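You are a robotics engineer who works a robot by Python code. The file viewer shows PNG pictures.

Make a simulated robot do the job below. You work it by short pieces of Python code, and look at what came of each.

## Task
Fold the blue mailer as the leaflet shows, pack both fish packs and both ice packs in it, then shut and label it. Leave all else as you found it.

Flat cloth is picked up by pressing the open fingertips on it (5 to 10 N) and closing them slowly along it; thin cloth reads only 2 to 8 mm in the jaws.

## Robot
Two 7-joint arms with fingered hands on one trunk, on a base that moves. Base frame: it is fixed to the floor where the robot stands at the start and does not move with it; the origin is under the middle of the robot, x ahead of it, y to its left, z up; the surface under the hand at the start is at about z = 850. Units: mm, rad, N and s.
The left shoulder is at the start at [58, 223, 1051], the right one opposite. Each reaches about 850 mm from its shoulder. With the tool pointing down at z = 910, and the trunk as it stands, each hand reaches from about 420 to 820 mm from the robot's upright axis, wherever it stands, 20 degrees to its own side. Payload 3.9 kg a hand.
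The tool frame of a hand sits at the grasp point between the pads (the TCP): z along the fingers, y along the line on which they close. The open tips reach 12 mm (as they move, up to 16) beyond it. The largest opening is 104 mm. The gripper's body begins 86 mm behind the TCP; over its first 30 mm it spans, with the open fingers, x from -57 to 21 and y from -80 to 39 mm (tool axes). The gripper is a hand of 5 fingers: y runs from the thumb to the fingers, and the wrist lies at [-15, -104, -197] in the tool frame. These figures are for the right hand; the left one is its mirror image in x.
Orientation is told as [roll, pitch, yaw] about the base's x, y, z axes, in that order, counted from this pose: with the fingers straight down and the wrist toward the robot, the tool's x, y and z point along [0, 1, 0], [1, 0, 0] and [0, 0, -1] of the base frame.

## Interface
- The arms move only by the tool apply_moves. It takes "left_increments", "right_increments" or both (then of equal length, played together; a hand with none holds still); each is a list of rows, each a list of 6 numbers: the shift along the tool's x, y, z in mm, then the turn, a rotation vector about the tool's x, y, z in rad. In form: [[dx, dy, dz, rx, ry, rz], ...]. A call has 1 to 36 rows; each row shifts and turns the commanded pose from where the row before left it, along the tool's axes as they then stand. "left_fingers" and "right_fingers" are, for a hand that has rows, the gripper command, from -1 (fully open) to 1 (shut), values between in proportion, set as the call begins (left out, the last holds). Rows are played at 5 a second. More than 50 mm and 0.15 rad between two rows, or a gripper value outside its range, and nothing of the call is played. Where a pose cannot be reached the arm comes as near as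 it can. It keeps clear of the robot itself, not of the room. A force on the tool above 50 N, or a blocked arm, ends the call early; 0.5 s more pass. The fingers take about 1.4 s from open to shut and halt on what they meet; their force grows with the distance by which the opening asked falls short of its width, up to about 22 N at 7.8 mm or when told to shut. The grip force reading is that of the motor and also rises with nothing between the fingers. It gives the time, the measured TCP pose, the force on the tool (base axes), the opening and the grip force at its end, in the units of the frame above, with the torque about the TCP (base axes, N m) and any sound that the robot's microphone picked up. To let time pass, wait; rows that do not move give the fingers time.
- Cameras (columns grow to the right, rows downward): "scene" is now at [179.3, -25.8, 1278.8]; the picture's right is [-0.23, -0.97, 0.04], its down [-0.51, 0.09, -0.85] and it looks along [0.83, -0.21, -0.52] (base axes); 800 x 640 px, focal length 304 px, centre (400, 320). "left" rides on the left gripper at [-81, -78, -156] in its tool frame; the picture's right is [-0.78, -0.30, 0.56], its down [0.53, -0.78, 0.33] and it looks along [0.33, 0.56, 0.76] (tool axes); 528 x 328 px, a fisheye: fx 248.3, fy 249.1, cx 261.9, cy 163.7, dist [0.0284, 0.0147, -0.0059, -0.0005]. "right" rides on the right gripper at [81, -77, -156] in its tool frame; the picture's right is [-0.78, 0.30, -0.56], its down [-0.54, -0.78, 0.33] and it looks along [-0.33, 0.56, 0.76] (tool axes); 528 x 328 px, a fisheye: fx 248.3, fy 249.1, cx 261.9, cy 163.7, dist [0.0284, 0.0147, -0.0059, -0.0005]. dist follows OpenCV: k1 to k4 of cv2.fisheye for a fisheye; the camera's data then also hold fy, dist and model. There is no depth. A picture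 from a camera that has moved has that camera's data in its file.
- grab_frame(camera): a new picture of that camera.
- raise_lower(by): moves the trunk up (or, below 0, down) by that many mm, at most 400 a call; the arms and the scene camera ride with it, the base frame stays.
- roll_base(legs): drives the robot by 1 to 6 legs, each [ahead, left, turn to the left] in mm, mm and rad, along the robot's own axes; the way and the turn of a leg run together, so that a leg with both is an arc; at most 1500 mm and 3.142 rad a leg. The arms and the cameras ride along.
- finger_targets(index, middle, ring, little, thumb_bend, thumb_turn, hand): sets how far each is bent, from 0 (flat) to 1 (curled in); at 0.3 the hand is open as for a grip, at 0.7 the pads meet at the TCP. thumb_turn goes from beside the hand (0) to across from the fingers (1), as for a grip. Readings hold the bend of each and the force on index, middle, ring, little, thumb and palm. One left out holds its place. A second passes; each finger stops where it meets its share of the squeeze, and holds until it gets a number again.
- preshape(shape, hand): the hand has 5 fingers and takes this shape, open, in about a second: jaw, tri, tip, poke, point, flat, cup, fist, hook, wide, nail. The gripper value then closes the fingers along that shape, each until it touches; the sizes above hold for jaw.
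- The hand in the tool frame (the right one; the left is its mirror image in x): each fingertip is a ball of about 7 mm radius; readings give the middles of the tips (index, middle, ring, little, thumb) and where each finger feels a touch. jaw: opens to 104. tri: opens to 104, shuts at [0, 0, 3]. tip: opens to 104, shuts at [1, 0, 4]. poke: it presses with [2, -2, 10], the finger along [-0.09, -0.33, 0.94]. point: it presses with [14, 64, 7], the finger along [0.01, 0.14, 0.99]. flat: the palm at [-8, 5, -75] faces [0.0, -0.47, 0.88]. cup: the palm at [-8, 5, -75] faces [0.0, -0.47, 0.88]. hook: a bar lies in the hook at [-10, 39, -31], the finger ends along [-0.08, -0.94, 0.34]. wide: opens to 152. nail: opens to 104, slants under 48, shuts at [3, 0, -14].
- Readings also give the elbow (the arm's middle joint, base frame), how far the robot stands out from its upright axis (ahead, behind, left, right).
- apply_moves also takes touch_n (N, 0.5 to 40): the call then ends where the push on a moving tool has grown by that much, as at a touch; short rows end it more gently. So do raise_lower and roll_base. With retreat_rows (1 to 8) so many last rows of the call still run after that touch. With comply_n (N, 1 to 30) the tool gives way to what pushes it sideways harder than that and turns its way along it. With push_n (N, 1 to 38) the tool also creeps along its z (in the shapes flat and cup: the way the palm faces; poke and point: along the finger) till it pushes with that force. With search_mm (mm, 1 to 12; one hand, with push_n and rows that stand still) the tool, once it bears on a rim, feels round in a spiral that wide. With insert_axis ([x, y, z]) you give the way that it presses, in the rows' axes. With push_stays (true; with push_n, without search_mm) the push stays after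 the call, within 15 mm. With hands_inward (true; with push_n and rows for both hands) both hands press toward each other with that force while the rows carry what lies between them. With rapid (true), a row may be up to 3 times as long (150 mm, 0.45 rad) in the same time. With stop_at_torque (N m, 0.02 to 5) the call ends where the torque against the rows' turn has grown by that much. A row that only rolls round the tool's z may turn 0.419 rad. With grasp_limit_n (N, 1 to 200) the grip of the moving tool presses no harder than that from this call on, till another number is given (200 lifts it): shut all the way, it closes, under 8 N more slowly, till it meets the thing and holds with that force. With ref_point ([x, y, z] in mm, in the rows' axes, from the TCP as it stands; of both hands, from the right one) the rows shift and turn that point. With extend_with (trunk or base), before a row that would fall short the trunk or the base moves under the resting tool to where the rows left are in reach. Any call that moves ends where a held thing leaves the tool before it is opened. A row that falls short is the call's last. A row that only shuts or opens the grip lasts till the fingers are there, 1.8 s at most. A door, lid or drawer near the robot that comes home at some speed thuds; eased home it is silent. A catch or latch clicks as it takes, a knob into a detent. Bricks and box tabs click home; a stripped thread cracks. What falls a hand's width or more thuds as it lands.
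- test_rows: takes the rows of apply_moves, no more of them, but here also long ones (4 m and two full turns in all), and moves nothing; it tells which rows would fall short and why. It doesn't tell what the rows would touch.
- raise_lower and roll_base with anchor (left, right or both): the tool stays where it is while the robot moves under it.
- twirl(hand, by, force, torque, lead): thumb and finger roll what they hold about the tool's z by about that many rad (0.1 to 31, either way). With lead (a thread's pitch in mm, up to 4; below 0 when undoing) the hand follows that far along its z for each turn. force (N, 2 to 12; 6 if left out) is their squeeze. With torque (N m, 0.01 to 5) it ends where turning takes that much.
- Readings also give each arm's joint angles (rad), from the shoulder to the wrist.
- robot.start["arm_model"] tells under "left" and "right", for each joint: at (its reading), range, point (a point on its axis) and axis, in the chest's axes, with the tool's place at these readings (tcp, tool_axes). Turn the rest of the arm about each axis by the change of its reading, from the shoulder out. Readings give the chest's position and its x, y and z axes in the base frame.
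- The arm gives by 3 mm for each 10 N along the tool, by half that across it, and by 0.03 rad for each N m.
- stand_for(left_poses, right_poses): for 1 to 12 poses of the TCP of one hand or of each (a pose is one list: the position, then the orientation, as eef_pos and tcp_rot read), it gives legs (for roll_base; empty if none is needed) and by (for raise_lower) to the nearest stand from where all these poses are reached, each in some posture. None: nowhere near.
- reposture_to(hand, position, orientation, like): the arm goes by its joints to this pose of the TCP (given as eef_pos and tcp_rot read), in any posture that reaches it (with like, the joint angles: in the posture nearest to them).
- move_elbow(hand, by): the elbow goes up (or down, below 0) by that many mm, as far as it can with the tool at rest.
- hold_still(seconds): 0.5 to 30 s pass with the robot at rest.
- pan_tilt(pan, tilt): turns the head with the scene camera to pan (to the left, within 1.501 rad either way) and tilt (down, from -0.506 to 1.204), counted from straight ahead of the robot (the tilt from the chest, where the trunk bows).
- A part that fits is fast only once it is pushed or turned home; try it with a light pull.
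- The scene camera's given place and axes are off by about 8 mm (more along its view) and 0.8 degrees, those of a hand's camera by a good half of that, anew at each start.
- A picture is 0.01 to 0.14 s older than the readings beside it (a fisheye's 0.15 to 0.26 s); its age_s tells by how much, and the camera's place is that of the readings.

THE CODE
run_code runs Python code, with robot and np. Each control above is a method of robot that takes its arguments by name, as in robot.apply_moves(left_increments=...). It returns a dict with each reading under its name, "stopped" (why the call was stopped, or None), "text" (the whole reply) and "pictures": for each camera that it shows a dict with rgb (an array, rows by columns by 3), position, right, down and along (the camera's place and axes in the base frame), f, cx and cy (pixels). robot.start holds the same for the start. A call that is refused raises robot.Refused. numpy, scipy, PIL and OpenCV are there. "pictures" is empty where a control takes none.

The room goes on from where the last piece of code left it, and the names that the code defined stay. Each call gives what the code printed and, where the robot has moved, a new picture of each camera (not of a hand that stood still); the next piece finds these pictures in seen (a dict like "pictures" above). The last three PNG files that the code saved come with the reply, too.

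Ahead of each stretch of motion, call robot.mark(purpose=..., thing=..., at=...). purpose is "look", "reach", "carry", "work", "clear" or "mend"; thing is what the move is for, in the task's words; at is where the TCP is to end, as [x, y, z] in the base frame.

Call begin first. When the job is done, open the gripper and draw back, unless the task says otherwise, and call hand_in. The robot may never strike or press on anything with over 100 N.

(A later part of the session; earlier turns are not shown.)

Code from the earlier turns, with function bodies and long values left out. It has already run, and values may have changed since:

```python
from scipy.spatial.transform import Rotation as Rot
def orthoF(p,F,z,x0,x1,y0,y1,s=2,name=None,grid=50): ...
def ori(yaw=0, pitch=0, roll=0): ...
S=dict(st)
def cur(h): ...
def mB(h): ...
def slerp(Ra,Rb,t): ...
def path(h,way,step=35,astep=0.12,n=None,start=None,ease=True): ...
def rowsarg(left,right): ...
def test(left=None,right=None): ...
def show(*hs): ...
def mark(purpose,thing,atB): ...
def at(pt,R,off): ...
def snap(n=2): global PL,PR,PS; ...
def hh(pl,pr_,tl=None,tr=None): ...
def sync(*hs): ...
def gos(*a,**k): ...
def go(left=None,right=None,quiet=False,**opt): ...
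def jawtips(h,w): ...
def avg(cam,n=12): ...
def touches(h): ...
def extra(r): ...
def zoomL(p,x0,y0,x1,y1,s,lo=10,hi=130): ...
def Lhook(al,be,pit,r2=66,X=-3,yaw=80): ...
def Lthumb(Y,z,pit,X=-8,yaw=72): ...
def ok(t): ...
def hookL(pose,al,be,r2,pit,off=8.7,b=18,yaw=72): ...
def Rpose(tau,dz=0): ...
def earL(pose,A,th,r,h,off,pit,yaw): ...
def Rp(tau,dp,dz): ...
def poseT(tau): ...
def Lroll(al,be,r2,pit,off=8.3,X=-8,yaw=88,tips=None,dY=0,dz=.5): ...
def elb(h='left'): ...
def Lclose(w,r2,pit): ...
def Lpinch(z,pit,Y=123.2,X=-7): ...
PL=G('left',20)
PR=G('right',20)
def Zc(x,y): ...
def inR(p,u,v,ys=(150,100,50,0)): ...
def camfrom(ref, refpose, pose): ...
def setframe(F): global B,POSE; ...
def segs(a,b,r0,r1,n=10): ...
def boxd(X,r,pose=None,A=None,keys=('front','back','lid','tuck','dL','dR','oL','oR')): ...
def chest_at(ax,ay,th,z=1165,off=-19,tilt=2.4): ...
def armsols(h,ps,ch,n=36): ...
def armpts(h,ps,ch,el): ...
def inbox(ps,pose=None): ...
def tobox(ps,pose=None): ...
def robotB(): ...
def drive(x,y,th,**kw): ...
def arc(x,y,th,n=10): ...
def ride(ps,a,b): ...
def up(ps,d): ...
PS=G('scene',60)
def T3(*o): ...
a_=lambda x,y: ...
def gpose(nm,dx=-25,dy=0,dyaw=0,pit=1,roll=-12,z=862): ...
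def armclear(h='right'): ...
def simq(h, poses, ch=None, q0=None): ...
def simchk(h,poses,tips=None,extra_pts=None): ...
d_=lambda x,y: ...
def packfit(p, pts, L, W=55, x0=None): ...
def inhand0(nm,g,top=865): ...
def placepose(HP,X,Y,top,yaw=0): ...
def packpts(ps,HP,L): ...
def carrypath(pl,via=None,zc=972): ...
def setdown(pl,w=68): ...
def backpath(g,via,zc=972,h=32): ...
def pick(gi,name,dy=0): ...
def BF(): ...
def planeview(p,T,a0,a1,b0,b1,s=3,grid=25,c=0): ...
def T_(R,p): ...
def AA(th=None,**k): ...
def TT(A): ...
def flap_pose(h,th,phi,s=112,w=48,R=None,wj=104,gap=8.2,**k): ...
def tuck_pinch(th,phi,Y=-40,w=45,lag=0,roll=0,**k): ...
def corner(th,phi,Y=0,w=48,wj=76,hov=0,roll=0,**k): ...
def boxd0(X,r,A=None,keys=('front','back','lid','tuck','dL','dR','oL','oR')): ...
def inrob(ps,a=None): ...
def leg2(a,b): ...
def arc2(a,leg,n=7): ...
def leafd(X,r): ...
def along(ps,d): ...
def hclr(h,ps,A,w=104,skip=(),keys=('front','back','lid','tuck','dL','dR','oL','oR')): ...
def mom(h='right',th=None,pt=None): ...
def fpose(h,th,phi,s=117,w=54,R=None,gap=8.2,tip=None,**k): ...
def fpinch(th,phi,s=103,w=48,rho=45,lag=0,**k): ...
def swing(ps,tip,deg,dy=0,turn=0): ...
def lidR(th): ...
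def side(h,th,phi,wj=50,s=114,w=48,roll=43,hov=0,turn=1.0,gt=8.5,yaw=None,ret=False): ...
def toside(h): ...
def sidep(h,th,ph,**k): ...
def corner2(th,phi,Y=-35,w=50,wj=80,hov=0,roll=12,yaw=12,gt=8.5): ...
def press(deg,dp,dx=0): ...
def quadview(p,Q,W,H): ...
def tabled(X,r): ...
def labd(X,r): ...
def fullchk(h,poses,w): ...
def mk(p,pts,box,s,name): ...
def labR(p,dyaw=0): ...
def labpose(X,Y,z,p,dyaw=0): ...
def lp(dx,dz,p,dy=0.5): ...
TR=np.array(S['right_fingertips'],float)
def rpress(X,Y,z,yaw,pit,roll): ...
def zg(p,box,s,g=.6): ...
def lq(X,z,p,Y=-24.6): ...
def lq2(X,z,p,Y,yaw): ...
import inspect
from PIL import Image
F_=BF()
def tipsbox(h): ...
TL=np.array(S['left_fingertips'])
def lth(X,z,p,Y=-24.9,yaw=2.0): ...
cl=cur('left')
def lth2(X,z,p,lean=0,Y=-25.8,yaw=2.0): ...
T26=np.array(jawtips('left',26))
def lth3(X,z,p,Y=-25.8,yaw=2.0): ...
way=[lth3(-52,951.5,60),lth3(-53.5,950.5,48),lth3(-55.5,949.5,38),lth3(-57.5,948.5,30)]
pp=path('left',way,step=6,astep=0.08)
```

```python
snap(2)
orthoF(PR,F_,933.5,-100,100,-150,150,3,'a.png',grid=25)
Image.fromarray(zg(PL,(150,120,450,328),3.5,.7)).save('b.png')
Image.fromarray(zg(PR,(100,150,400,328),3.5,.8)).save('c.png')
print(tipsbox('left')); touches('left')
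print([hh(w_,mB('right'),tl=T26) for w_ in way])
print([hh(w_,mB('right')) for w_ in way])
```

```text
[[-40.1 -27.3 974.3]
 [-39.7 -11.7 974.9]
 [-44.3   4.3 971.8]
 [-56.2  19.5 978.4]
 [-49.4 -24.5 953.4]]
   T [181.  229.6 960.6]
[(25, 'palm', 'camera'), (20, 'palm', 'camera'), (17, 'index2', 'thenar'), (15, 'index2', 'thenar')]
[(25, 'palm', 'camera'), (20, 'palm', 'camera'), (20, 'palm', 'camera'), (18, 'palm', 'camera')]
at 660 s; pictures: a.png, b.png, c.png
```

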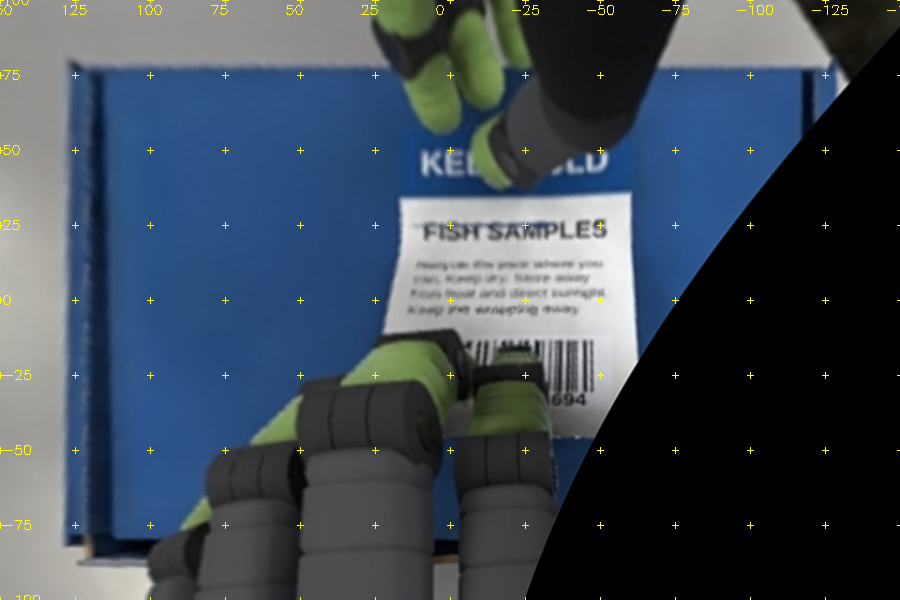

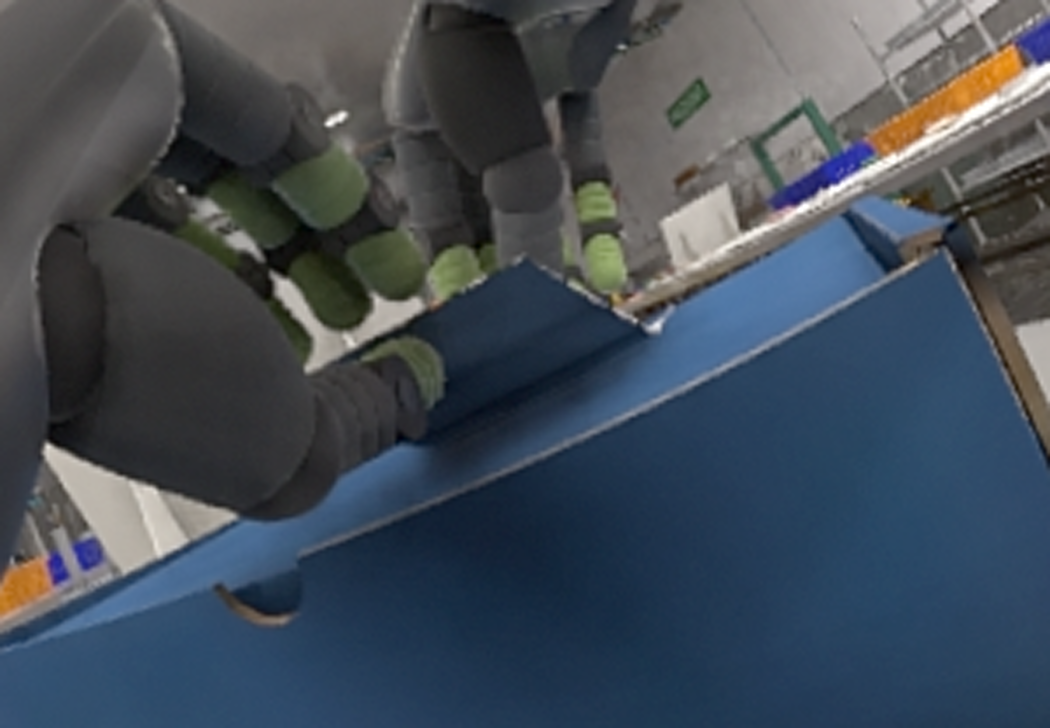

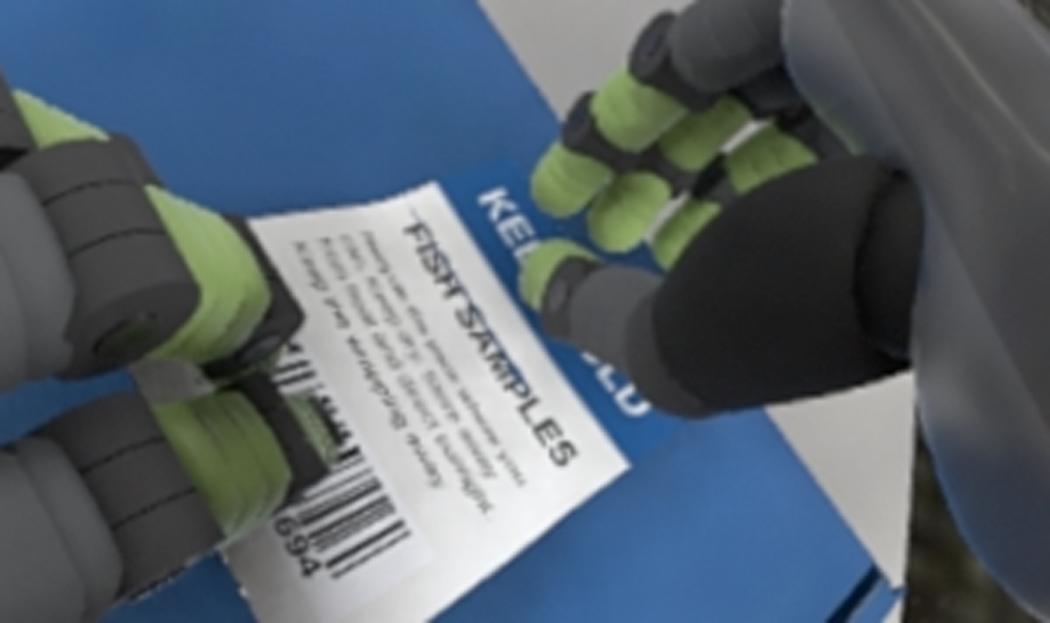

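```python
T26=np.array(jawtips('left',22))
way=[lth3(-52,951.5,60),lth3(-53.5,950.5,50),lth3(-56,949.5,40),lth3(-59,948.5,33)]
print([hh(w_,mB('right'),tl=T26) for w_ in way])
pp=path('left',way,step=5,astep=0.07)
if ok(test(left=pp)):
    mark('work','label',way[-1][0])
    r=go(left=pp,left_fingers=1-22/52,touch_n=11)
    show('right'); touches('left'); touches('right'); print(tipsbox('left'))
    snap(2)
    orthoF(PR,F_,933.5,-100,100,-150,150,3,'a.png',grid=25)
    Image.fromarray(zg(PL,(150,120,450,328),3.5,.7)).save('b.png')
```

```text
[(27, 'palm', 'camera'), (22, 'palm', 'camera'), (21, 'palm', 'camera'), (20, 'palm', 'camera')]
every row is in reach
left fingertips at the last pose, as now bent (base frame): [[617.0, -383.0, 963.0], [629.0, -372.0, 963.0], [638.0, -358.0, 964.0], [646.0, -344.0, 975.0], [607.0, -365.0, 953.0]]
t 663.9 stopped: None
  > right_still pressing with: 15
left pos [181.8 227.9 960.8] ypr [-29.1  33.1  -0.9] err [ 0.4  0.3 -0.4] 0.2 F [ 0.   0.5 -0.3] w 22.3 ff [0.1, 0.0, 0.0, 0.0, 0.1, 0.0] q [ 0.68 -0.09 -0.56  1.64  2.86  1.12 -2.62]
right pos [264.6 189.1 947.5] ypr [ 7.  15.8 12.3] err [ 0.6 -0.4  8.6] 0.4 F [-0.8 -1.3 14.5] w 7.7 ff [0.0, 0.1, 0.1, 0.0, 15.1, 0.1] q [ 1.22  0.16 -0.75  0.88  1.04 -0.91 -0.08]
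   T [177.9 230.1 955.3]
   T [257.4 184.6 932.4]
[[-27.2 -29.1 967.2]
 [-27.8 -11.7 967.4]
 [-30.1   3.4 971.2]
 [-37.   19.3 981.4]
 [-58.3 -25.6 948.2]]
at 664 s; pictures: scene, left, a.png, b.png
```

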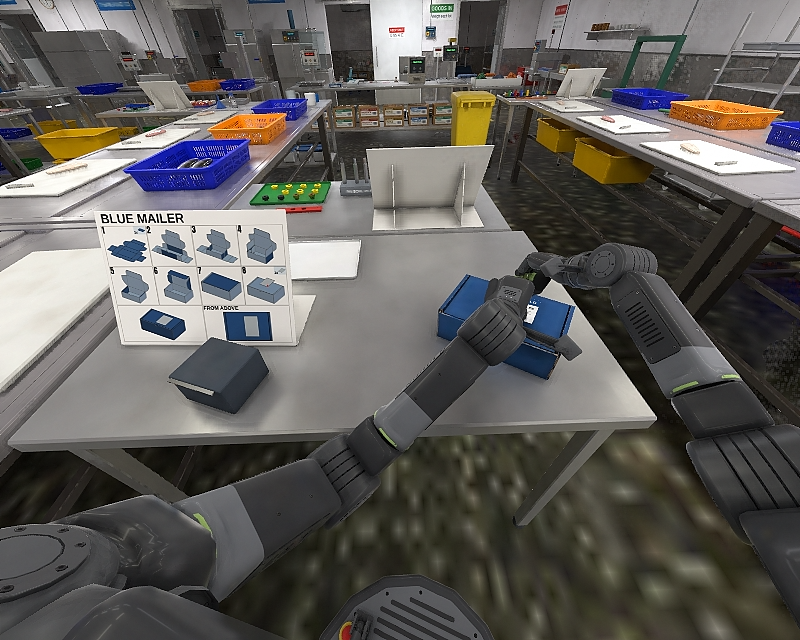

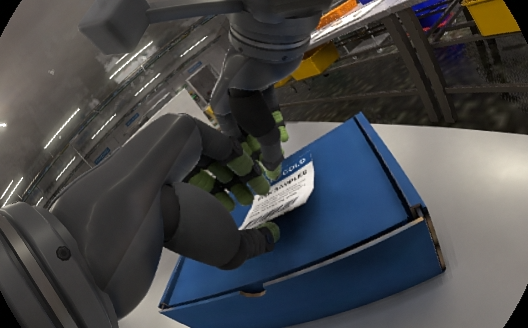

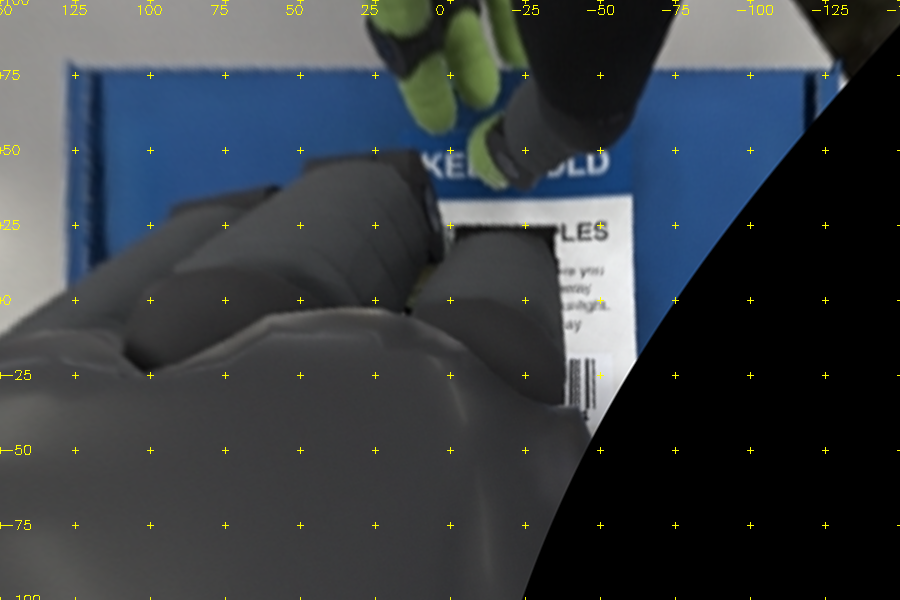

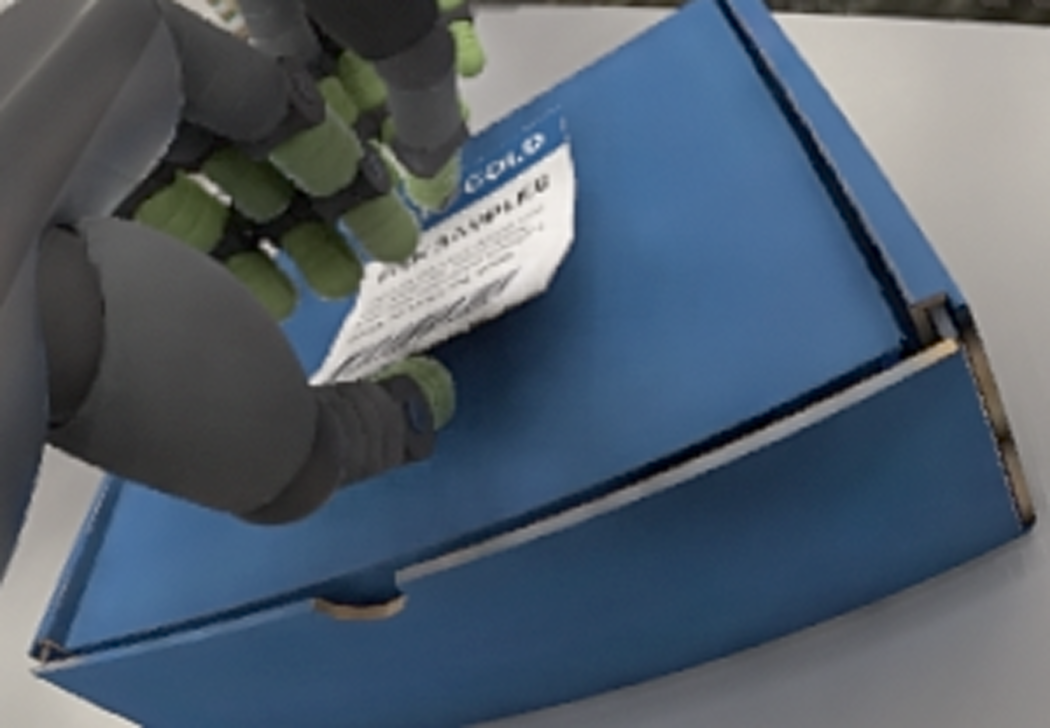

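```python
way=[lth3(-76,949,35),lth3(-100,968,42,Y=-5),lth3(-140,1010,52,Y=70,yaw=5)]
print([hh(w_,mB('right'),tl=T26) for w_ in way])
fullchk('left',way,22)
p1=path('left',way[:1],step=5,astep=0.07,ease=False)
p2=path('left',way[1:],start=way[0],step=25,astep=0.1)
if ok(test(left=p1+p2)):
    mark('clear','label',way[-1][0])
    r=go(left=p1,touch_n=4); touches('left')
    if not r['stopped'] and S['left_finger forces'][4]<0.4 and np.linalg.norm(S['left_wrist_force'])<3:
        r=go(left=p2)
    show('right'); touches('right')
    snap(2)
    orthoF(PR,F_,933.5,-100,100,-150,150,3,'a.png',grid=25)
    Image.fromarray(zg(PL,(0,0,528,328),2.2,.7)).save('b.png')
    Image.fromarray(zg(PS,(420,240,600,390),6,.8)).save('c.png')
```

```text
[(18, 'palm', 'camera'), (22, 'index1', 'camera'), (92, 'index1', 'camera')]
label/disp [203, 184, 155]
table [66, 69, 75]
leaf 289 box 5 margin [4, 7, 6] end elbow [-143.  661.  861.]
every row is in reach
left fingertips at the last pose, as now bent (base frame): [[639.0, -260.0, 1038.0], [651.0, -248.0, 1038.0], [660.0, -234.0, 1041.0], [665.0, -217.0, 1049.0], [626.0, -239.0, 1010.0]]
t 665.2 stopped: None
  > right_still pressing with: 15
left pos [168.2 237.8 961.9] ypr [-29.   34.8  -1. ] err [ 1.5  0.7 -0.3] 0.3 F [ 0.  -0.4  0.2] w 22.3 ff [0.0, 0.0, 0.0, 0.1, 0.0, 0.1] q [ 0.68  0.   -0.66  1.72  2.87  1.15 -2.52]
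   T [164.5 239.9 956.3]
t 667.9 stopped: None
  > right_still pressing with: 15
left pos [ 161.7  354.1 1026.4] ypr [-25.4  52.   -1.9] err [ 0.1 -1.  -0.3] 0.2 F [ 0.  -1.  -0.5] w 22.3 ff [0.1, 0.0, 0.0, 0.1, 0.1, 0.0] q [ 0.56  0.36 -0.66  2.13  2.77  1.08 -2.32]
right pos [265.  188.3 949. ] ypr [ 7.1 15.7 12. ] err [ 1.  -1.2 10.1] 0.4 F [-0.3 -3.  15. ] w 7.4 ff [0.1, 0.0, 0.0, 0.0, 14.6, 0.0] q [ 1.22  0.16 -0.75  0.88  1.04 -0.91 -0.08]
   T [257.1 183.4 934.2]
at 668 s; pictures: scene, left, a.png, b.png, c.png
```

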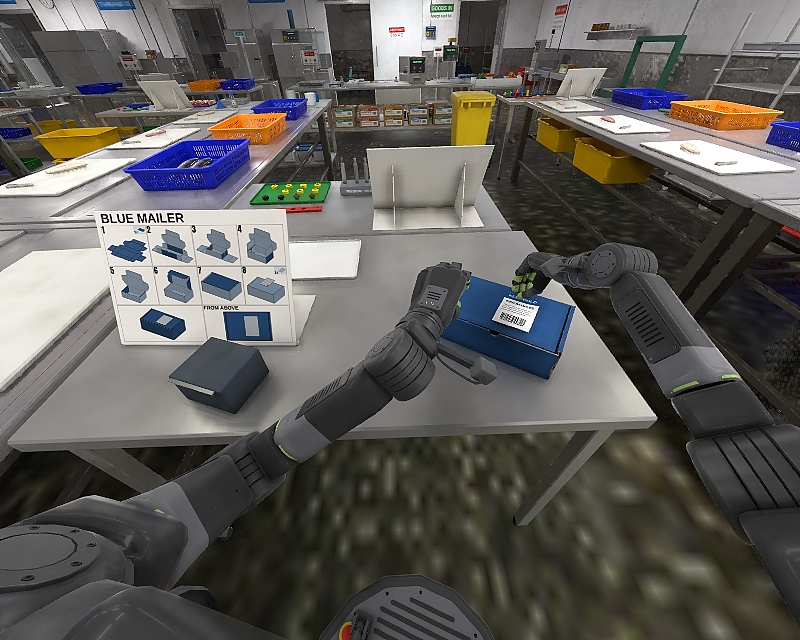

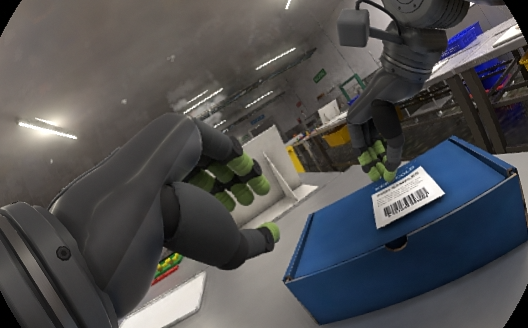

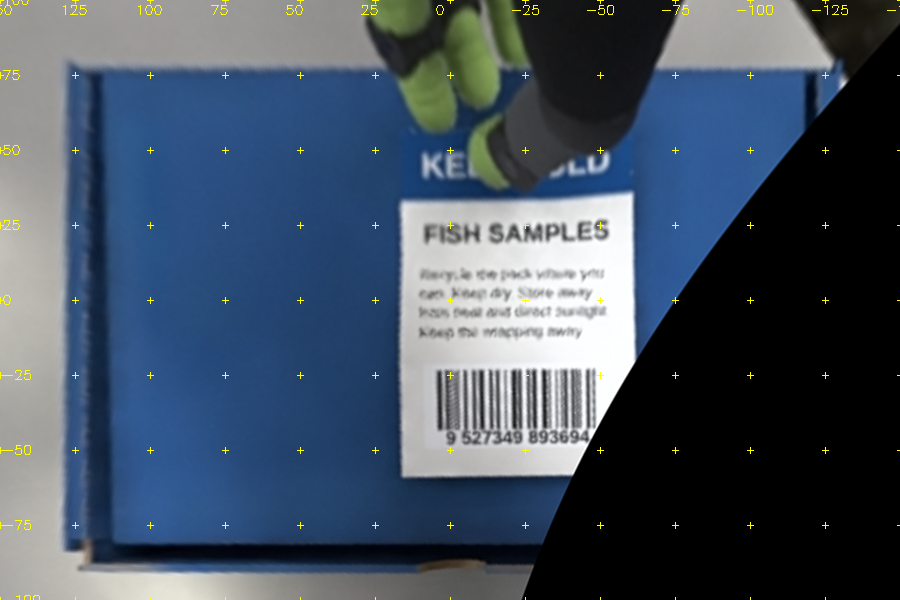

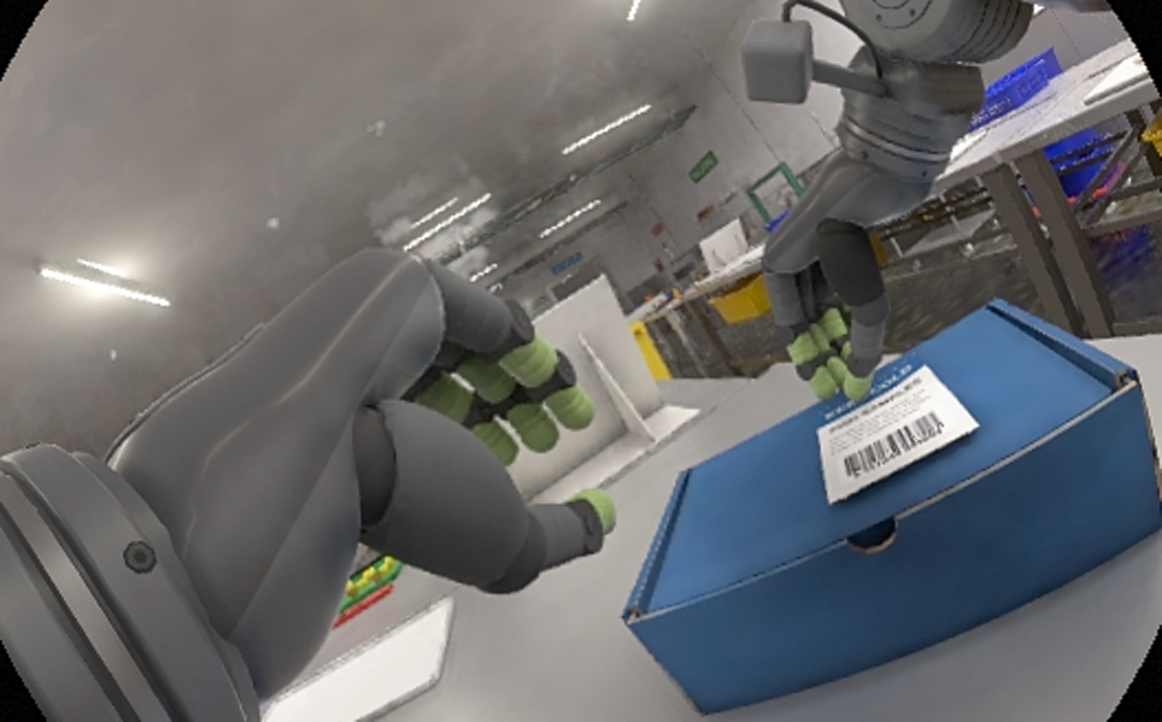

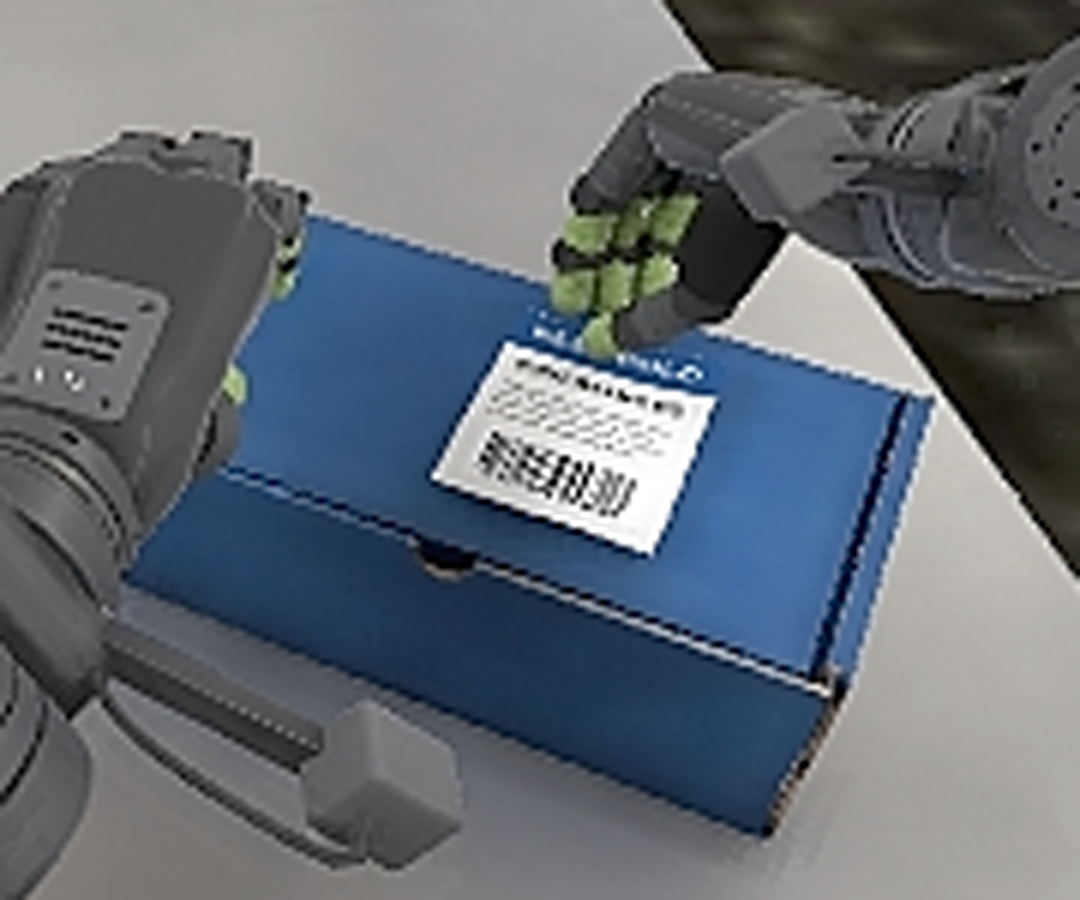

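```python
print(TR.round(1), np.array(S['right_fingertips']).round(1))
best=[]
for pit in np.arange(-4,16,1.):
    for roll in np.arange(-8,13,1.):
        R=ori(40,pit,roll); q=TR@R.T; z=q[[0,1,4],2]; best.append((z.max()-z.min(),pit,roll,(q[:,2]-q[:,2].min()).round(1)))
best.sort(key=lambda a:a[0]); print(best[:4])
_,pit,roll,_=best[0]
R=ori(40,pit,roll); q=TR@R.T; cen=q[[0,1,4]].mean(0); print((q-cen).round(1))
def rp3(X,Y,z,R=R): return inbox((np.array([X,Y,z+7.5])-(TR@R.T)[[0,1,4]].mean(0),R))
A3,B3=rp3(0,-22,936.5),rp3(-38,-22,936.5)
m0=up(mB('right'),7)
wayA=[m0,up(rp3(20,-21,936.5),12),up(A3,8),A3]
ppA=path('right',wayA,step=12,astep=0.08); print(len(ppA))
t=test(right=ppA+path('right',[up(B3,8),up(B3,-10)],start=A3,step=25))
print(hh(cur('left'),B3))
```

```text
[[  6.7  10.4   3.5]
 [-11.5   9.8   4.3]
 [-27.5  11.4   0.4]
 [-42.2  13.6 -11.7]
 [  0.1 -11.    2.6]] [[  6.7  10.4   3.5]
 [-11.5   9.8   4.3]
 [-27.5  11.4   0.4]
 [-42.2  13.6 -11.7]
 [  0.7  -9.5   2.4]]
[(np.float64(0.12248931809998131), np.float64(3.0), np.float64(-3.0), array([ 0. ,  0.1,  4.9, 17.9,  0.1])), (np.float64(0.20376879380751145), np.float64(3.0), np.float64(-2.0), array([ 0.2,  0. ,  4.5, 17.2,  0.2])), (np.float64(0.3630181185133612), np.float64(4.0), np.float64(-3.0), array([ 0.3,  0.4,  5.2, 18.2,  0. ])), (np.float64(0.36575222338496216), np.float64(4.0), np.float64(-2.0), array([ 0.4,  0.2,  4.7, 17.4,  0. ]))]
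[[  0.3  11.   -0.1]
 [ 11.6  -3.3   0. ]
 [ 22.7 -14.5   4.8]
 [ 32.9 -24.3  17.8]
 [-11.9  -7.7   0. ]]
10
every row is in reach
right fingertips at the last pose, as now bent (base frame): [[630.0, -370.0, 932.0], [627.0, -386.0, 933.0], [624.0, -403.0, 938.0], [623.0, -416.0, 951.0], [609.0, -372.0, 933.0]]
(27, 'palm', 'camera')
at 668 s; pictures: scene
```

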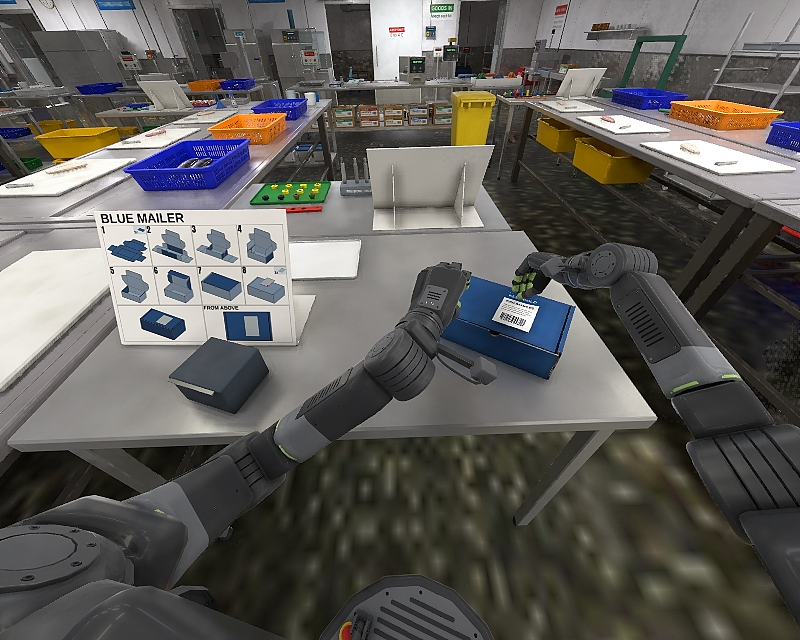

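```python
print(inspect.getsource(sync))
Lrest=lq2(-160,1060,50,160,8)
fullchk('left',[slerp(cur('left'),Lrest,.5),Lrest],104)
wayA=[up(mB('right'),8),up(rp3(20,-21,936.5),11),up(A3,5)]
ppA=path('right',wayA,n=7); ppL=path('left',[Lrest],n=7)
print([hh(a,b,tl=jawtips('left',104))[0] for a,b in zip(ppL,ppA)], hh(Lrest,B3,tl=jawtips('left',104)))
if ok(test(left=ppL,right=ppA)):
    mark('work','label',A3[0])
    gos(left=ppL,right=ppA,left_fingers=-1)
    sync('right'); print(tipsbox('right'))
    snap(1); orthoF(PR,F_,933.5,-100,100,-150,150,3,'a.png',grid=25)
    Image.fromarray(zg(PS,(420,240,600,390),6,.8)).save('c.png')
```

```text
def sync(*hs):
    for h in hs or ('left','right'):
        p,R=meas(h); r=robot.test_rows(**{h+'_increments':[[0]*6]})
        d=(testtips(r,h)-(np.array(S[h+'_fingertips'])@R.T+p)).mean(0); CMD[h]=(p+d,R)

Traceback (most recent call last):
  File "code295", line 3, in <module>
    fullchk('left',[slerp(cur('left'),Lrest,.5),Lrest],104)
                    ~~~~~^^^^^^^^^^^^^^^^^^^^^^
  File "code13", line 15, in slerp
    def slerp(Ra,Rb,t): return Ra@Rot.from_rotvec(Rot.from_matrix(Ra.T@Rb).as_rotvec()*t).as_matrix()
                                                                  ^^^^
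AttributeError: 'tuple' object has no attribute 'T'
at 668 s; pictures: none, as the robot has not moved
```

```python
Lrest=lq2(-160,1060,50,160,8)
wayA=[up(mB('right'),8),up(rp3(20,-21,936.5),11),up(A3,5)]
ppA=path('right',wayA,n=7); ppL=path('left',[Lrest],n=7)
fullchk('left',ppL,104)
cl_=[hh(a,b,tl=jawtips('left',104))[0] for a,b in zip(ppL,ppA)]
print(cl_, hh(Lrest,B3,tl=jawtips('left',104)))
print([tobox(p)[0].round().tolist() for p in ppA])
t=test(left=ppL,right=ppA)
```

```text
label/disp [72, 70, 260, 252, 245, 238, 235]
table [36, 37, 125, 124, 123, 121, 119]
leaf 237 box 86 margin [7, 3, 5, 5, 5, 5, 5] end elbow [-204.  529.  877.]
[97, 104, 106, 109, 111, 118, 124] (100, 'camera', 'camera')
[[46.0, -12.0, 950.0], [42.0, -14.0, 957.0], [35.0, -16.0, 957.0], [28.0, -18.0, 958.0], [21.0, -20.0, 958.0], [7.0, -22.0, 956.0], [-4.0, -23.0, 952.0]]
left hand would fall short: row 4, 5, 6, 7 (row 4: joint 5 at its end (1 is at the shoulder); short by 16.0 mm and 0.017 rad; another posture of the arm reaches the last pose; with extend_with the robot looks for a place from which the rows are in reach)
left fingertips at the last pose, as now bent (base frame): [[689.0, -180.0, 1071.0], [701.0, -168.0, 1071.0], [709.0, -154.0, 1074.0], [714.0, -136.0, 1082.0], [675.0, -160.0, 1044.0]]
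right fingertips at the last pose, as now bent (base frame): [[654.0, -399.0, 947.0], [651.0, -415.0, 948.0], [649.0, -432.0, 953.0], [647.0, -446.0, 966.0], [633.0, -401.0, 948.0]]
at 668 s; pictures: scene
```

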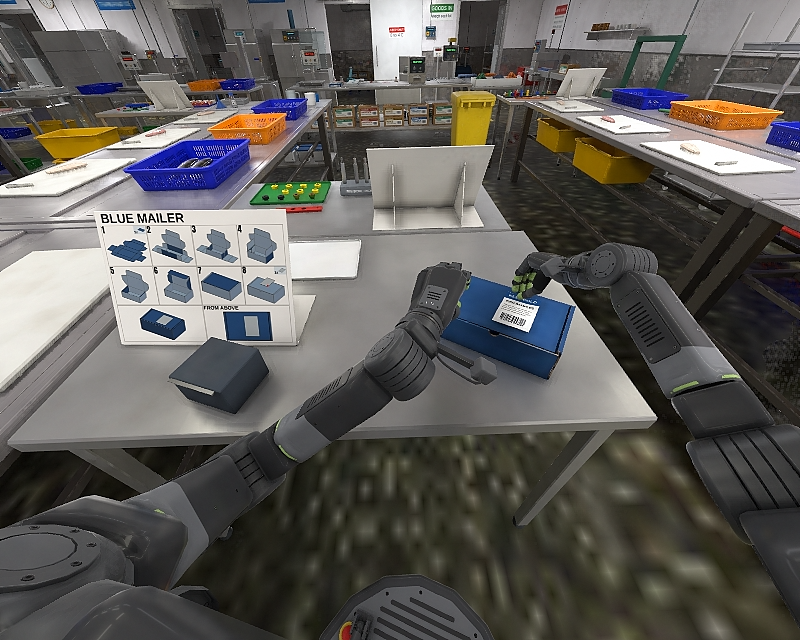

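```python
ppA=[up(mB('right'),0),up(mB('right'),8)]+path('right',[up(rp3(20,-21,936.5),12),up(A3,5)],n=5,start=up(mB('right'),8))
for X,z,p,Y,yw in [(-160,1060,58,150,25),(-170,1060,62,140,15),(-180,1070,65,130,20)]:
    Lrest=lq2(X,z,p,Y,yw); ppL=path('left',[Lrest],n=7)
    t=robot.test_rows(**rowsarg(ppL,ppA)[0]); print(t['text'][:160])
    fullchk('left',ppL,104); print(hh(Lrest,B3,tl=jawtips('left',104)))
```

```text
every row is in reach
left fingertips at the last pose, as now bent (base frame): [[684.0, -183.0, 1073.0], [691.0, -168.0, 1073.0], [695.0, -152.0, 1076.0], [6
label/disp [92, 92, 91, 90, 90, 90, 89]
table [43, 43, 44, 44, 44, 43, 43]
leaf 249 box 85 margin [12, 18, 23, 29, 32, 32, 31] end elbow [-97. 712. 889.]
(57, 'camera', 'camera')
every row is in reach
left fingertips at the last pose, as now bent (base frame): [[667.0, -183.0, 1074.0], [677.0, -169.0, 1074.0], [683.0, -154.0, 1076.0], [6
label/disp [73, 73, 73, 74, 73, 74, 74]
table [36, 38, 41, 44, 47, 50, 52]
leaf 238 box 86 margin [11, 16, 20, 24, 28, 26, 25] end elbow [-104.  762.  896.]
(94, 'palm', 'camera')
every row is in reach
left fingertips at the last pose, as now bent (base frame): [[653.0, -181.0, 1085.0], [662.0, -166.0, 1084.0], [667.0, -150.0, 1087.0], [6
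label/disp [92, 92, 92, 92, 92, 93, 93]
table [44, 46, 48, 50, 52, 54, 55]
leaf 250 box 87 margin [13, 20, 27, 29, 27, 25, 24] end elbow [-112.  736.  884.]
(85, 'palm', 'camera')
at 668 s; pictures: scene
```

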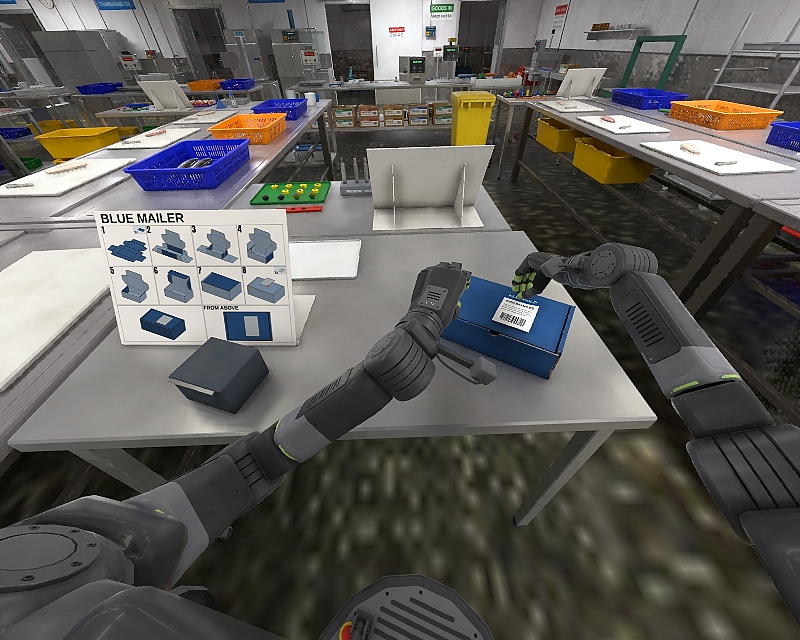

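```python
Lrest=lq2(-170,1060,62,140,15); ppL=path('left',[Lrest],n=7)
if ok(test(left=ppL,right=ppA)):
    mark('work','label',A3[0])
    gos(left=ppL,right=ppA,left_fingers=-1)
    sync('right'); print(tipsbox('right'))
    snap(1); orthoF(PR,F_,933.5,-100,100,-150,150,3,'a.png',grid=25)
    Image.fromarray(zg(PS,(420,240,600,390),6,.8)).save('c.png')
```

```text
every row is in reach
left fingertips at the last pose, as now bent (base frame): [[667.0, -183.0, 1074.0], [677.0, -169.0, 1074.0], [683.0, -154.0, 1076.0], [684.0, -135.0, 1082.0], [655.0, -168.0, 1042.0]]
right fingertips at the last pose, as now bent (base frame): [[654.0, -399.0, 947.0], [651.0, -416.0, 948.0], [648.0, -432.0, 953.0], [647.0, -446.0, 966.0], [633.0, -401.0, 947.0]]
t 670.6 stopped: None
left pos [ 162.7  434.9 1060.9] ypr [-14.3  62.2  -3. ] err [-3.3  0.8  0.9] 0.4 F [0.5 0.5 0.8] w 95.3 ff [0.1, 0.0, 0.1, 0.0, 0.0, 0.1] q [ 0.42  0.44 -0.56  2.28  2.52  1.06 -2.23]
right pos [218.  208.9 950.1] ypr [ 7.2  2.9 -2.8] err [ 1.1  2.  -2.1] 0.3 F [ 1.1  0.1 -0.3] w 6.2 ff [0.1, 0.1, 0.0, 0.1, 0.1, 0.0] q [ 1.26  0.19 -0.93  1.13  0.78 -1.22  0.22]
[[  0.1  -8.7 946.8]
 [ 11.4 -23.  946.9]
 [ 22.6 -34.2 951.6]
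 [ 32.9 -43.9 964.5]
 [-11.2 -27.5 946.8]]
at 672 s; pictures: scene, right, left, a.png, c.png
```

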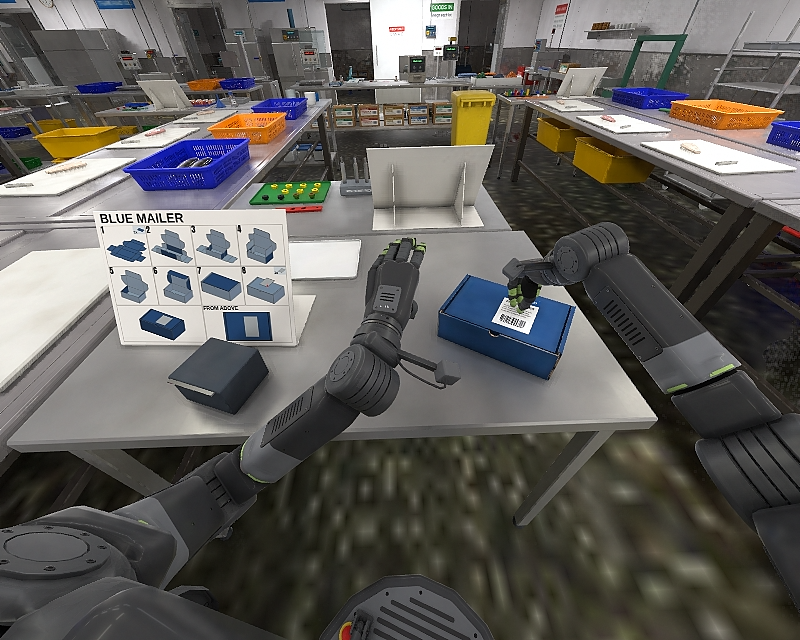

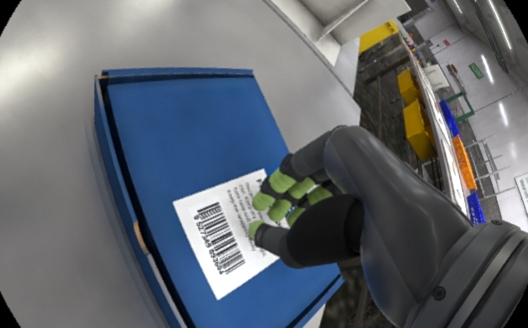

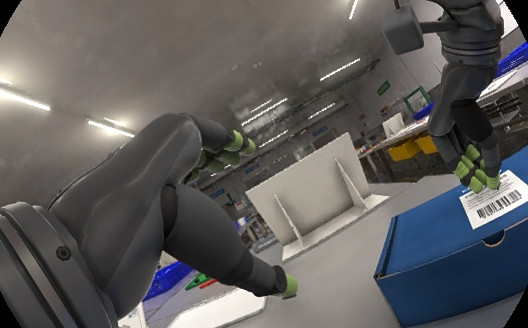

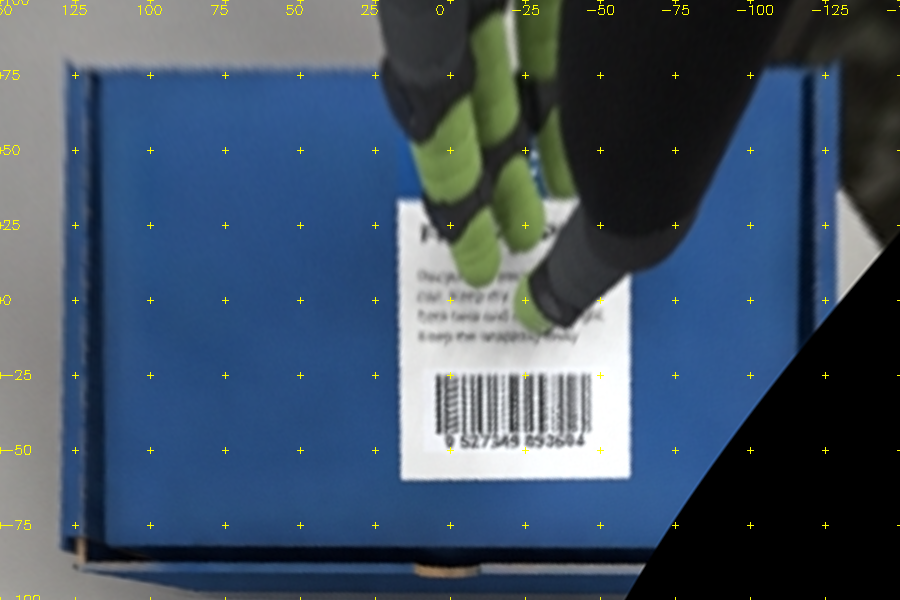

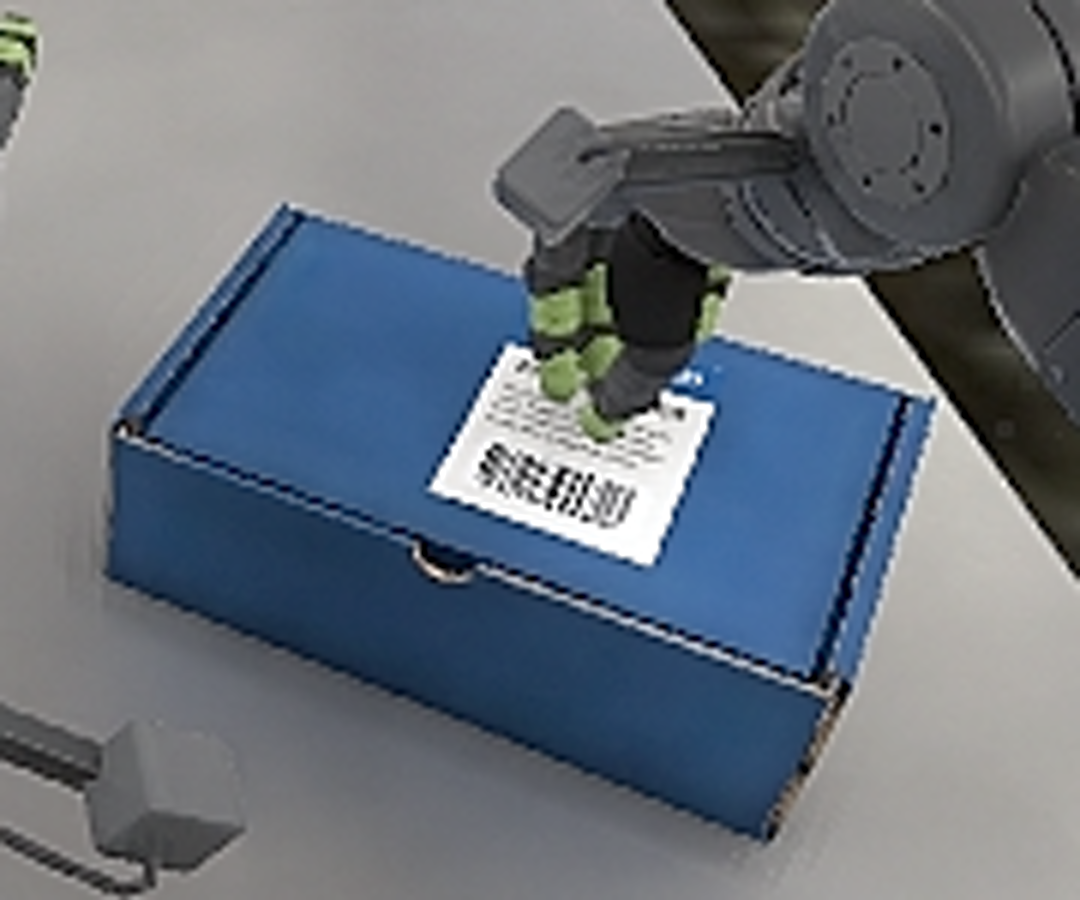

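```python
mark('work','label',A3[0])
c=cur('right')
r=gos(right=[up(c,-3),up(c,-6)]+[up(c,-6)]*7,push_n=15); touches('right'); print(tipsbox('right'), S['right_mean force'])
m=mB('right')
hop=[up(m,0),up(m,8)]+path('right',[up(rp3(-20,-22,936.5),11),up(B3,4)],n=4,start=up(m,8))
if ok(test(right=hop)):
    mark('work','label',B3[0])
    gos(right=hop); sync('right'); c=cur('right'); print(tipsbox('right'))
    r=gos(right=[up(c,-3),up(c,-6)]+[up(c,-6)]*7,push_n=15); touches('right'); print(tipsbox('right'), S['right_mean force'])
snap(1); orthoF(PR,F_,933.5,-100,100,-150,150,3,'a.png',grid=25)
Image.fromarray(zg(PS,(420,240,600,390),6,.8)).save('c.png')
```

```text
t 673.9 stopped: None
right pos [218.8 208.5 945.4] ypr [ 7.1  3.1 -2.8] err [ 1.4  1.  10.4] 0.0 F [-3.2 -1.6 15.5] w 6.7 ff [0.0, 0.0, 0.0, 0.0, 14.9, 0.0] q [ 1.25  0.18 -0.92  1.12  0.78 -1.21  0.21]
   T [205.  209.8 932.2]
[[  1.1  -8.7 942.1]
 [ 12.3 -23.  942.2]
 [ 23.6 -34.2 947. ]
 [ 33.8 -44.  959.9]
 [-10.3 -27.5 942.1]] [-3.28, 0.67, 15.95]
every row is in reach
right fingertips at the last pose, as now bent (base frame): [[629.0, -370.0, 947.0], [626.0, -387.0, 948.0], [624.0, -403.0, 953.0], [623.0, -417.0, 966.0], [607.0, -372.0, 948.0]]
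t 675.8 stopped: None
right pos [186.3 229.9 951.3] ypr [ 7.1  3.  -2.9] err [1.2 2.2 0.1] 0.2 F [-0.1 -0.4  0.3] w 5.9 ff [0.0, 0.0, 0.0, 0.0, 0.0, 0.1] q [ 1.21  0.24 -0.93  1.34  0.74 -1.3   0.32]
[[-37.9  -8.4 948. ]
 [-26.6 -22.7 948.1]
 [-15.4 -33.9 952.9]
 [ -5.2 -43.7 965.8]
 [-49.3 -27.2 948. ]]
t 678.1 stopped: None
right pos [184.9 229.4 942.6] ypr [ 6.8  2.9 -3.2] err [-1.2  1.1  8.7] 0.0 F [-2.8  0.3 14. ] w 6.6 ff [0.0, 0.1, 0.0, 0.0, 13.8, 0.0] q [ 1.2   0.23 -0.93  1.32  0.73 -1.29  0.32]
   T [171.  230.2 929.5]
[[-38.7  -9.6 939.3]
 [-27.5 -24.  939.5]
 [-16.4 -35.3 944.3]
 [ -6.2 -45.  957.3]
 [-50.2 -28.4 939.3]] [-3.24, 1.42, 15.82]
at 679 s; pictures: scene, right, a.png, c.png
```

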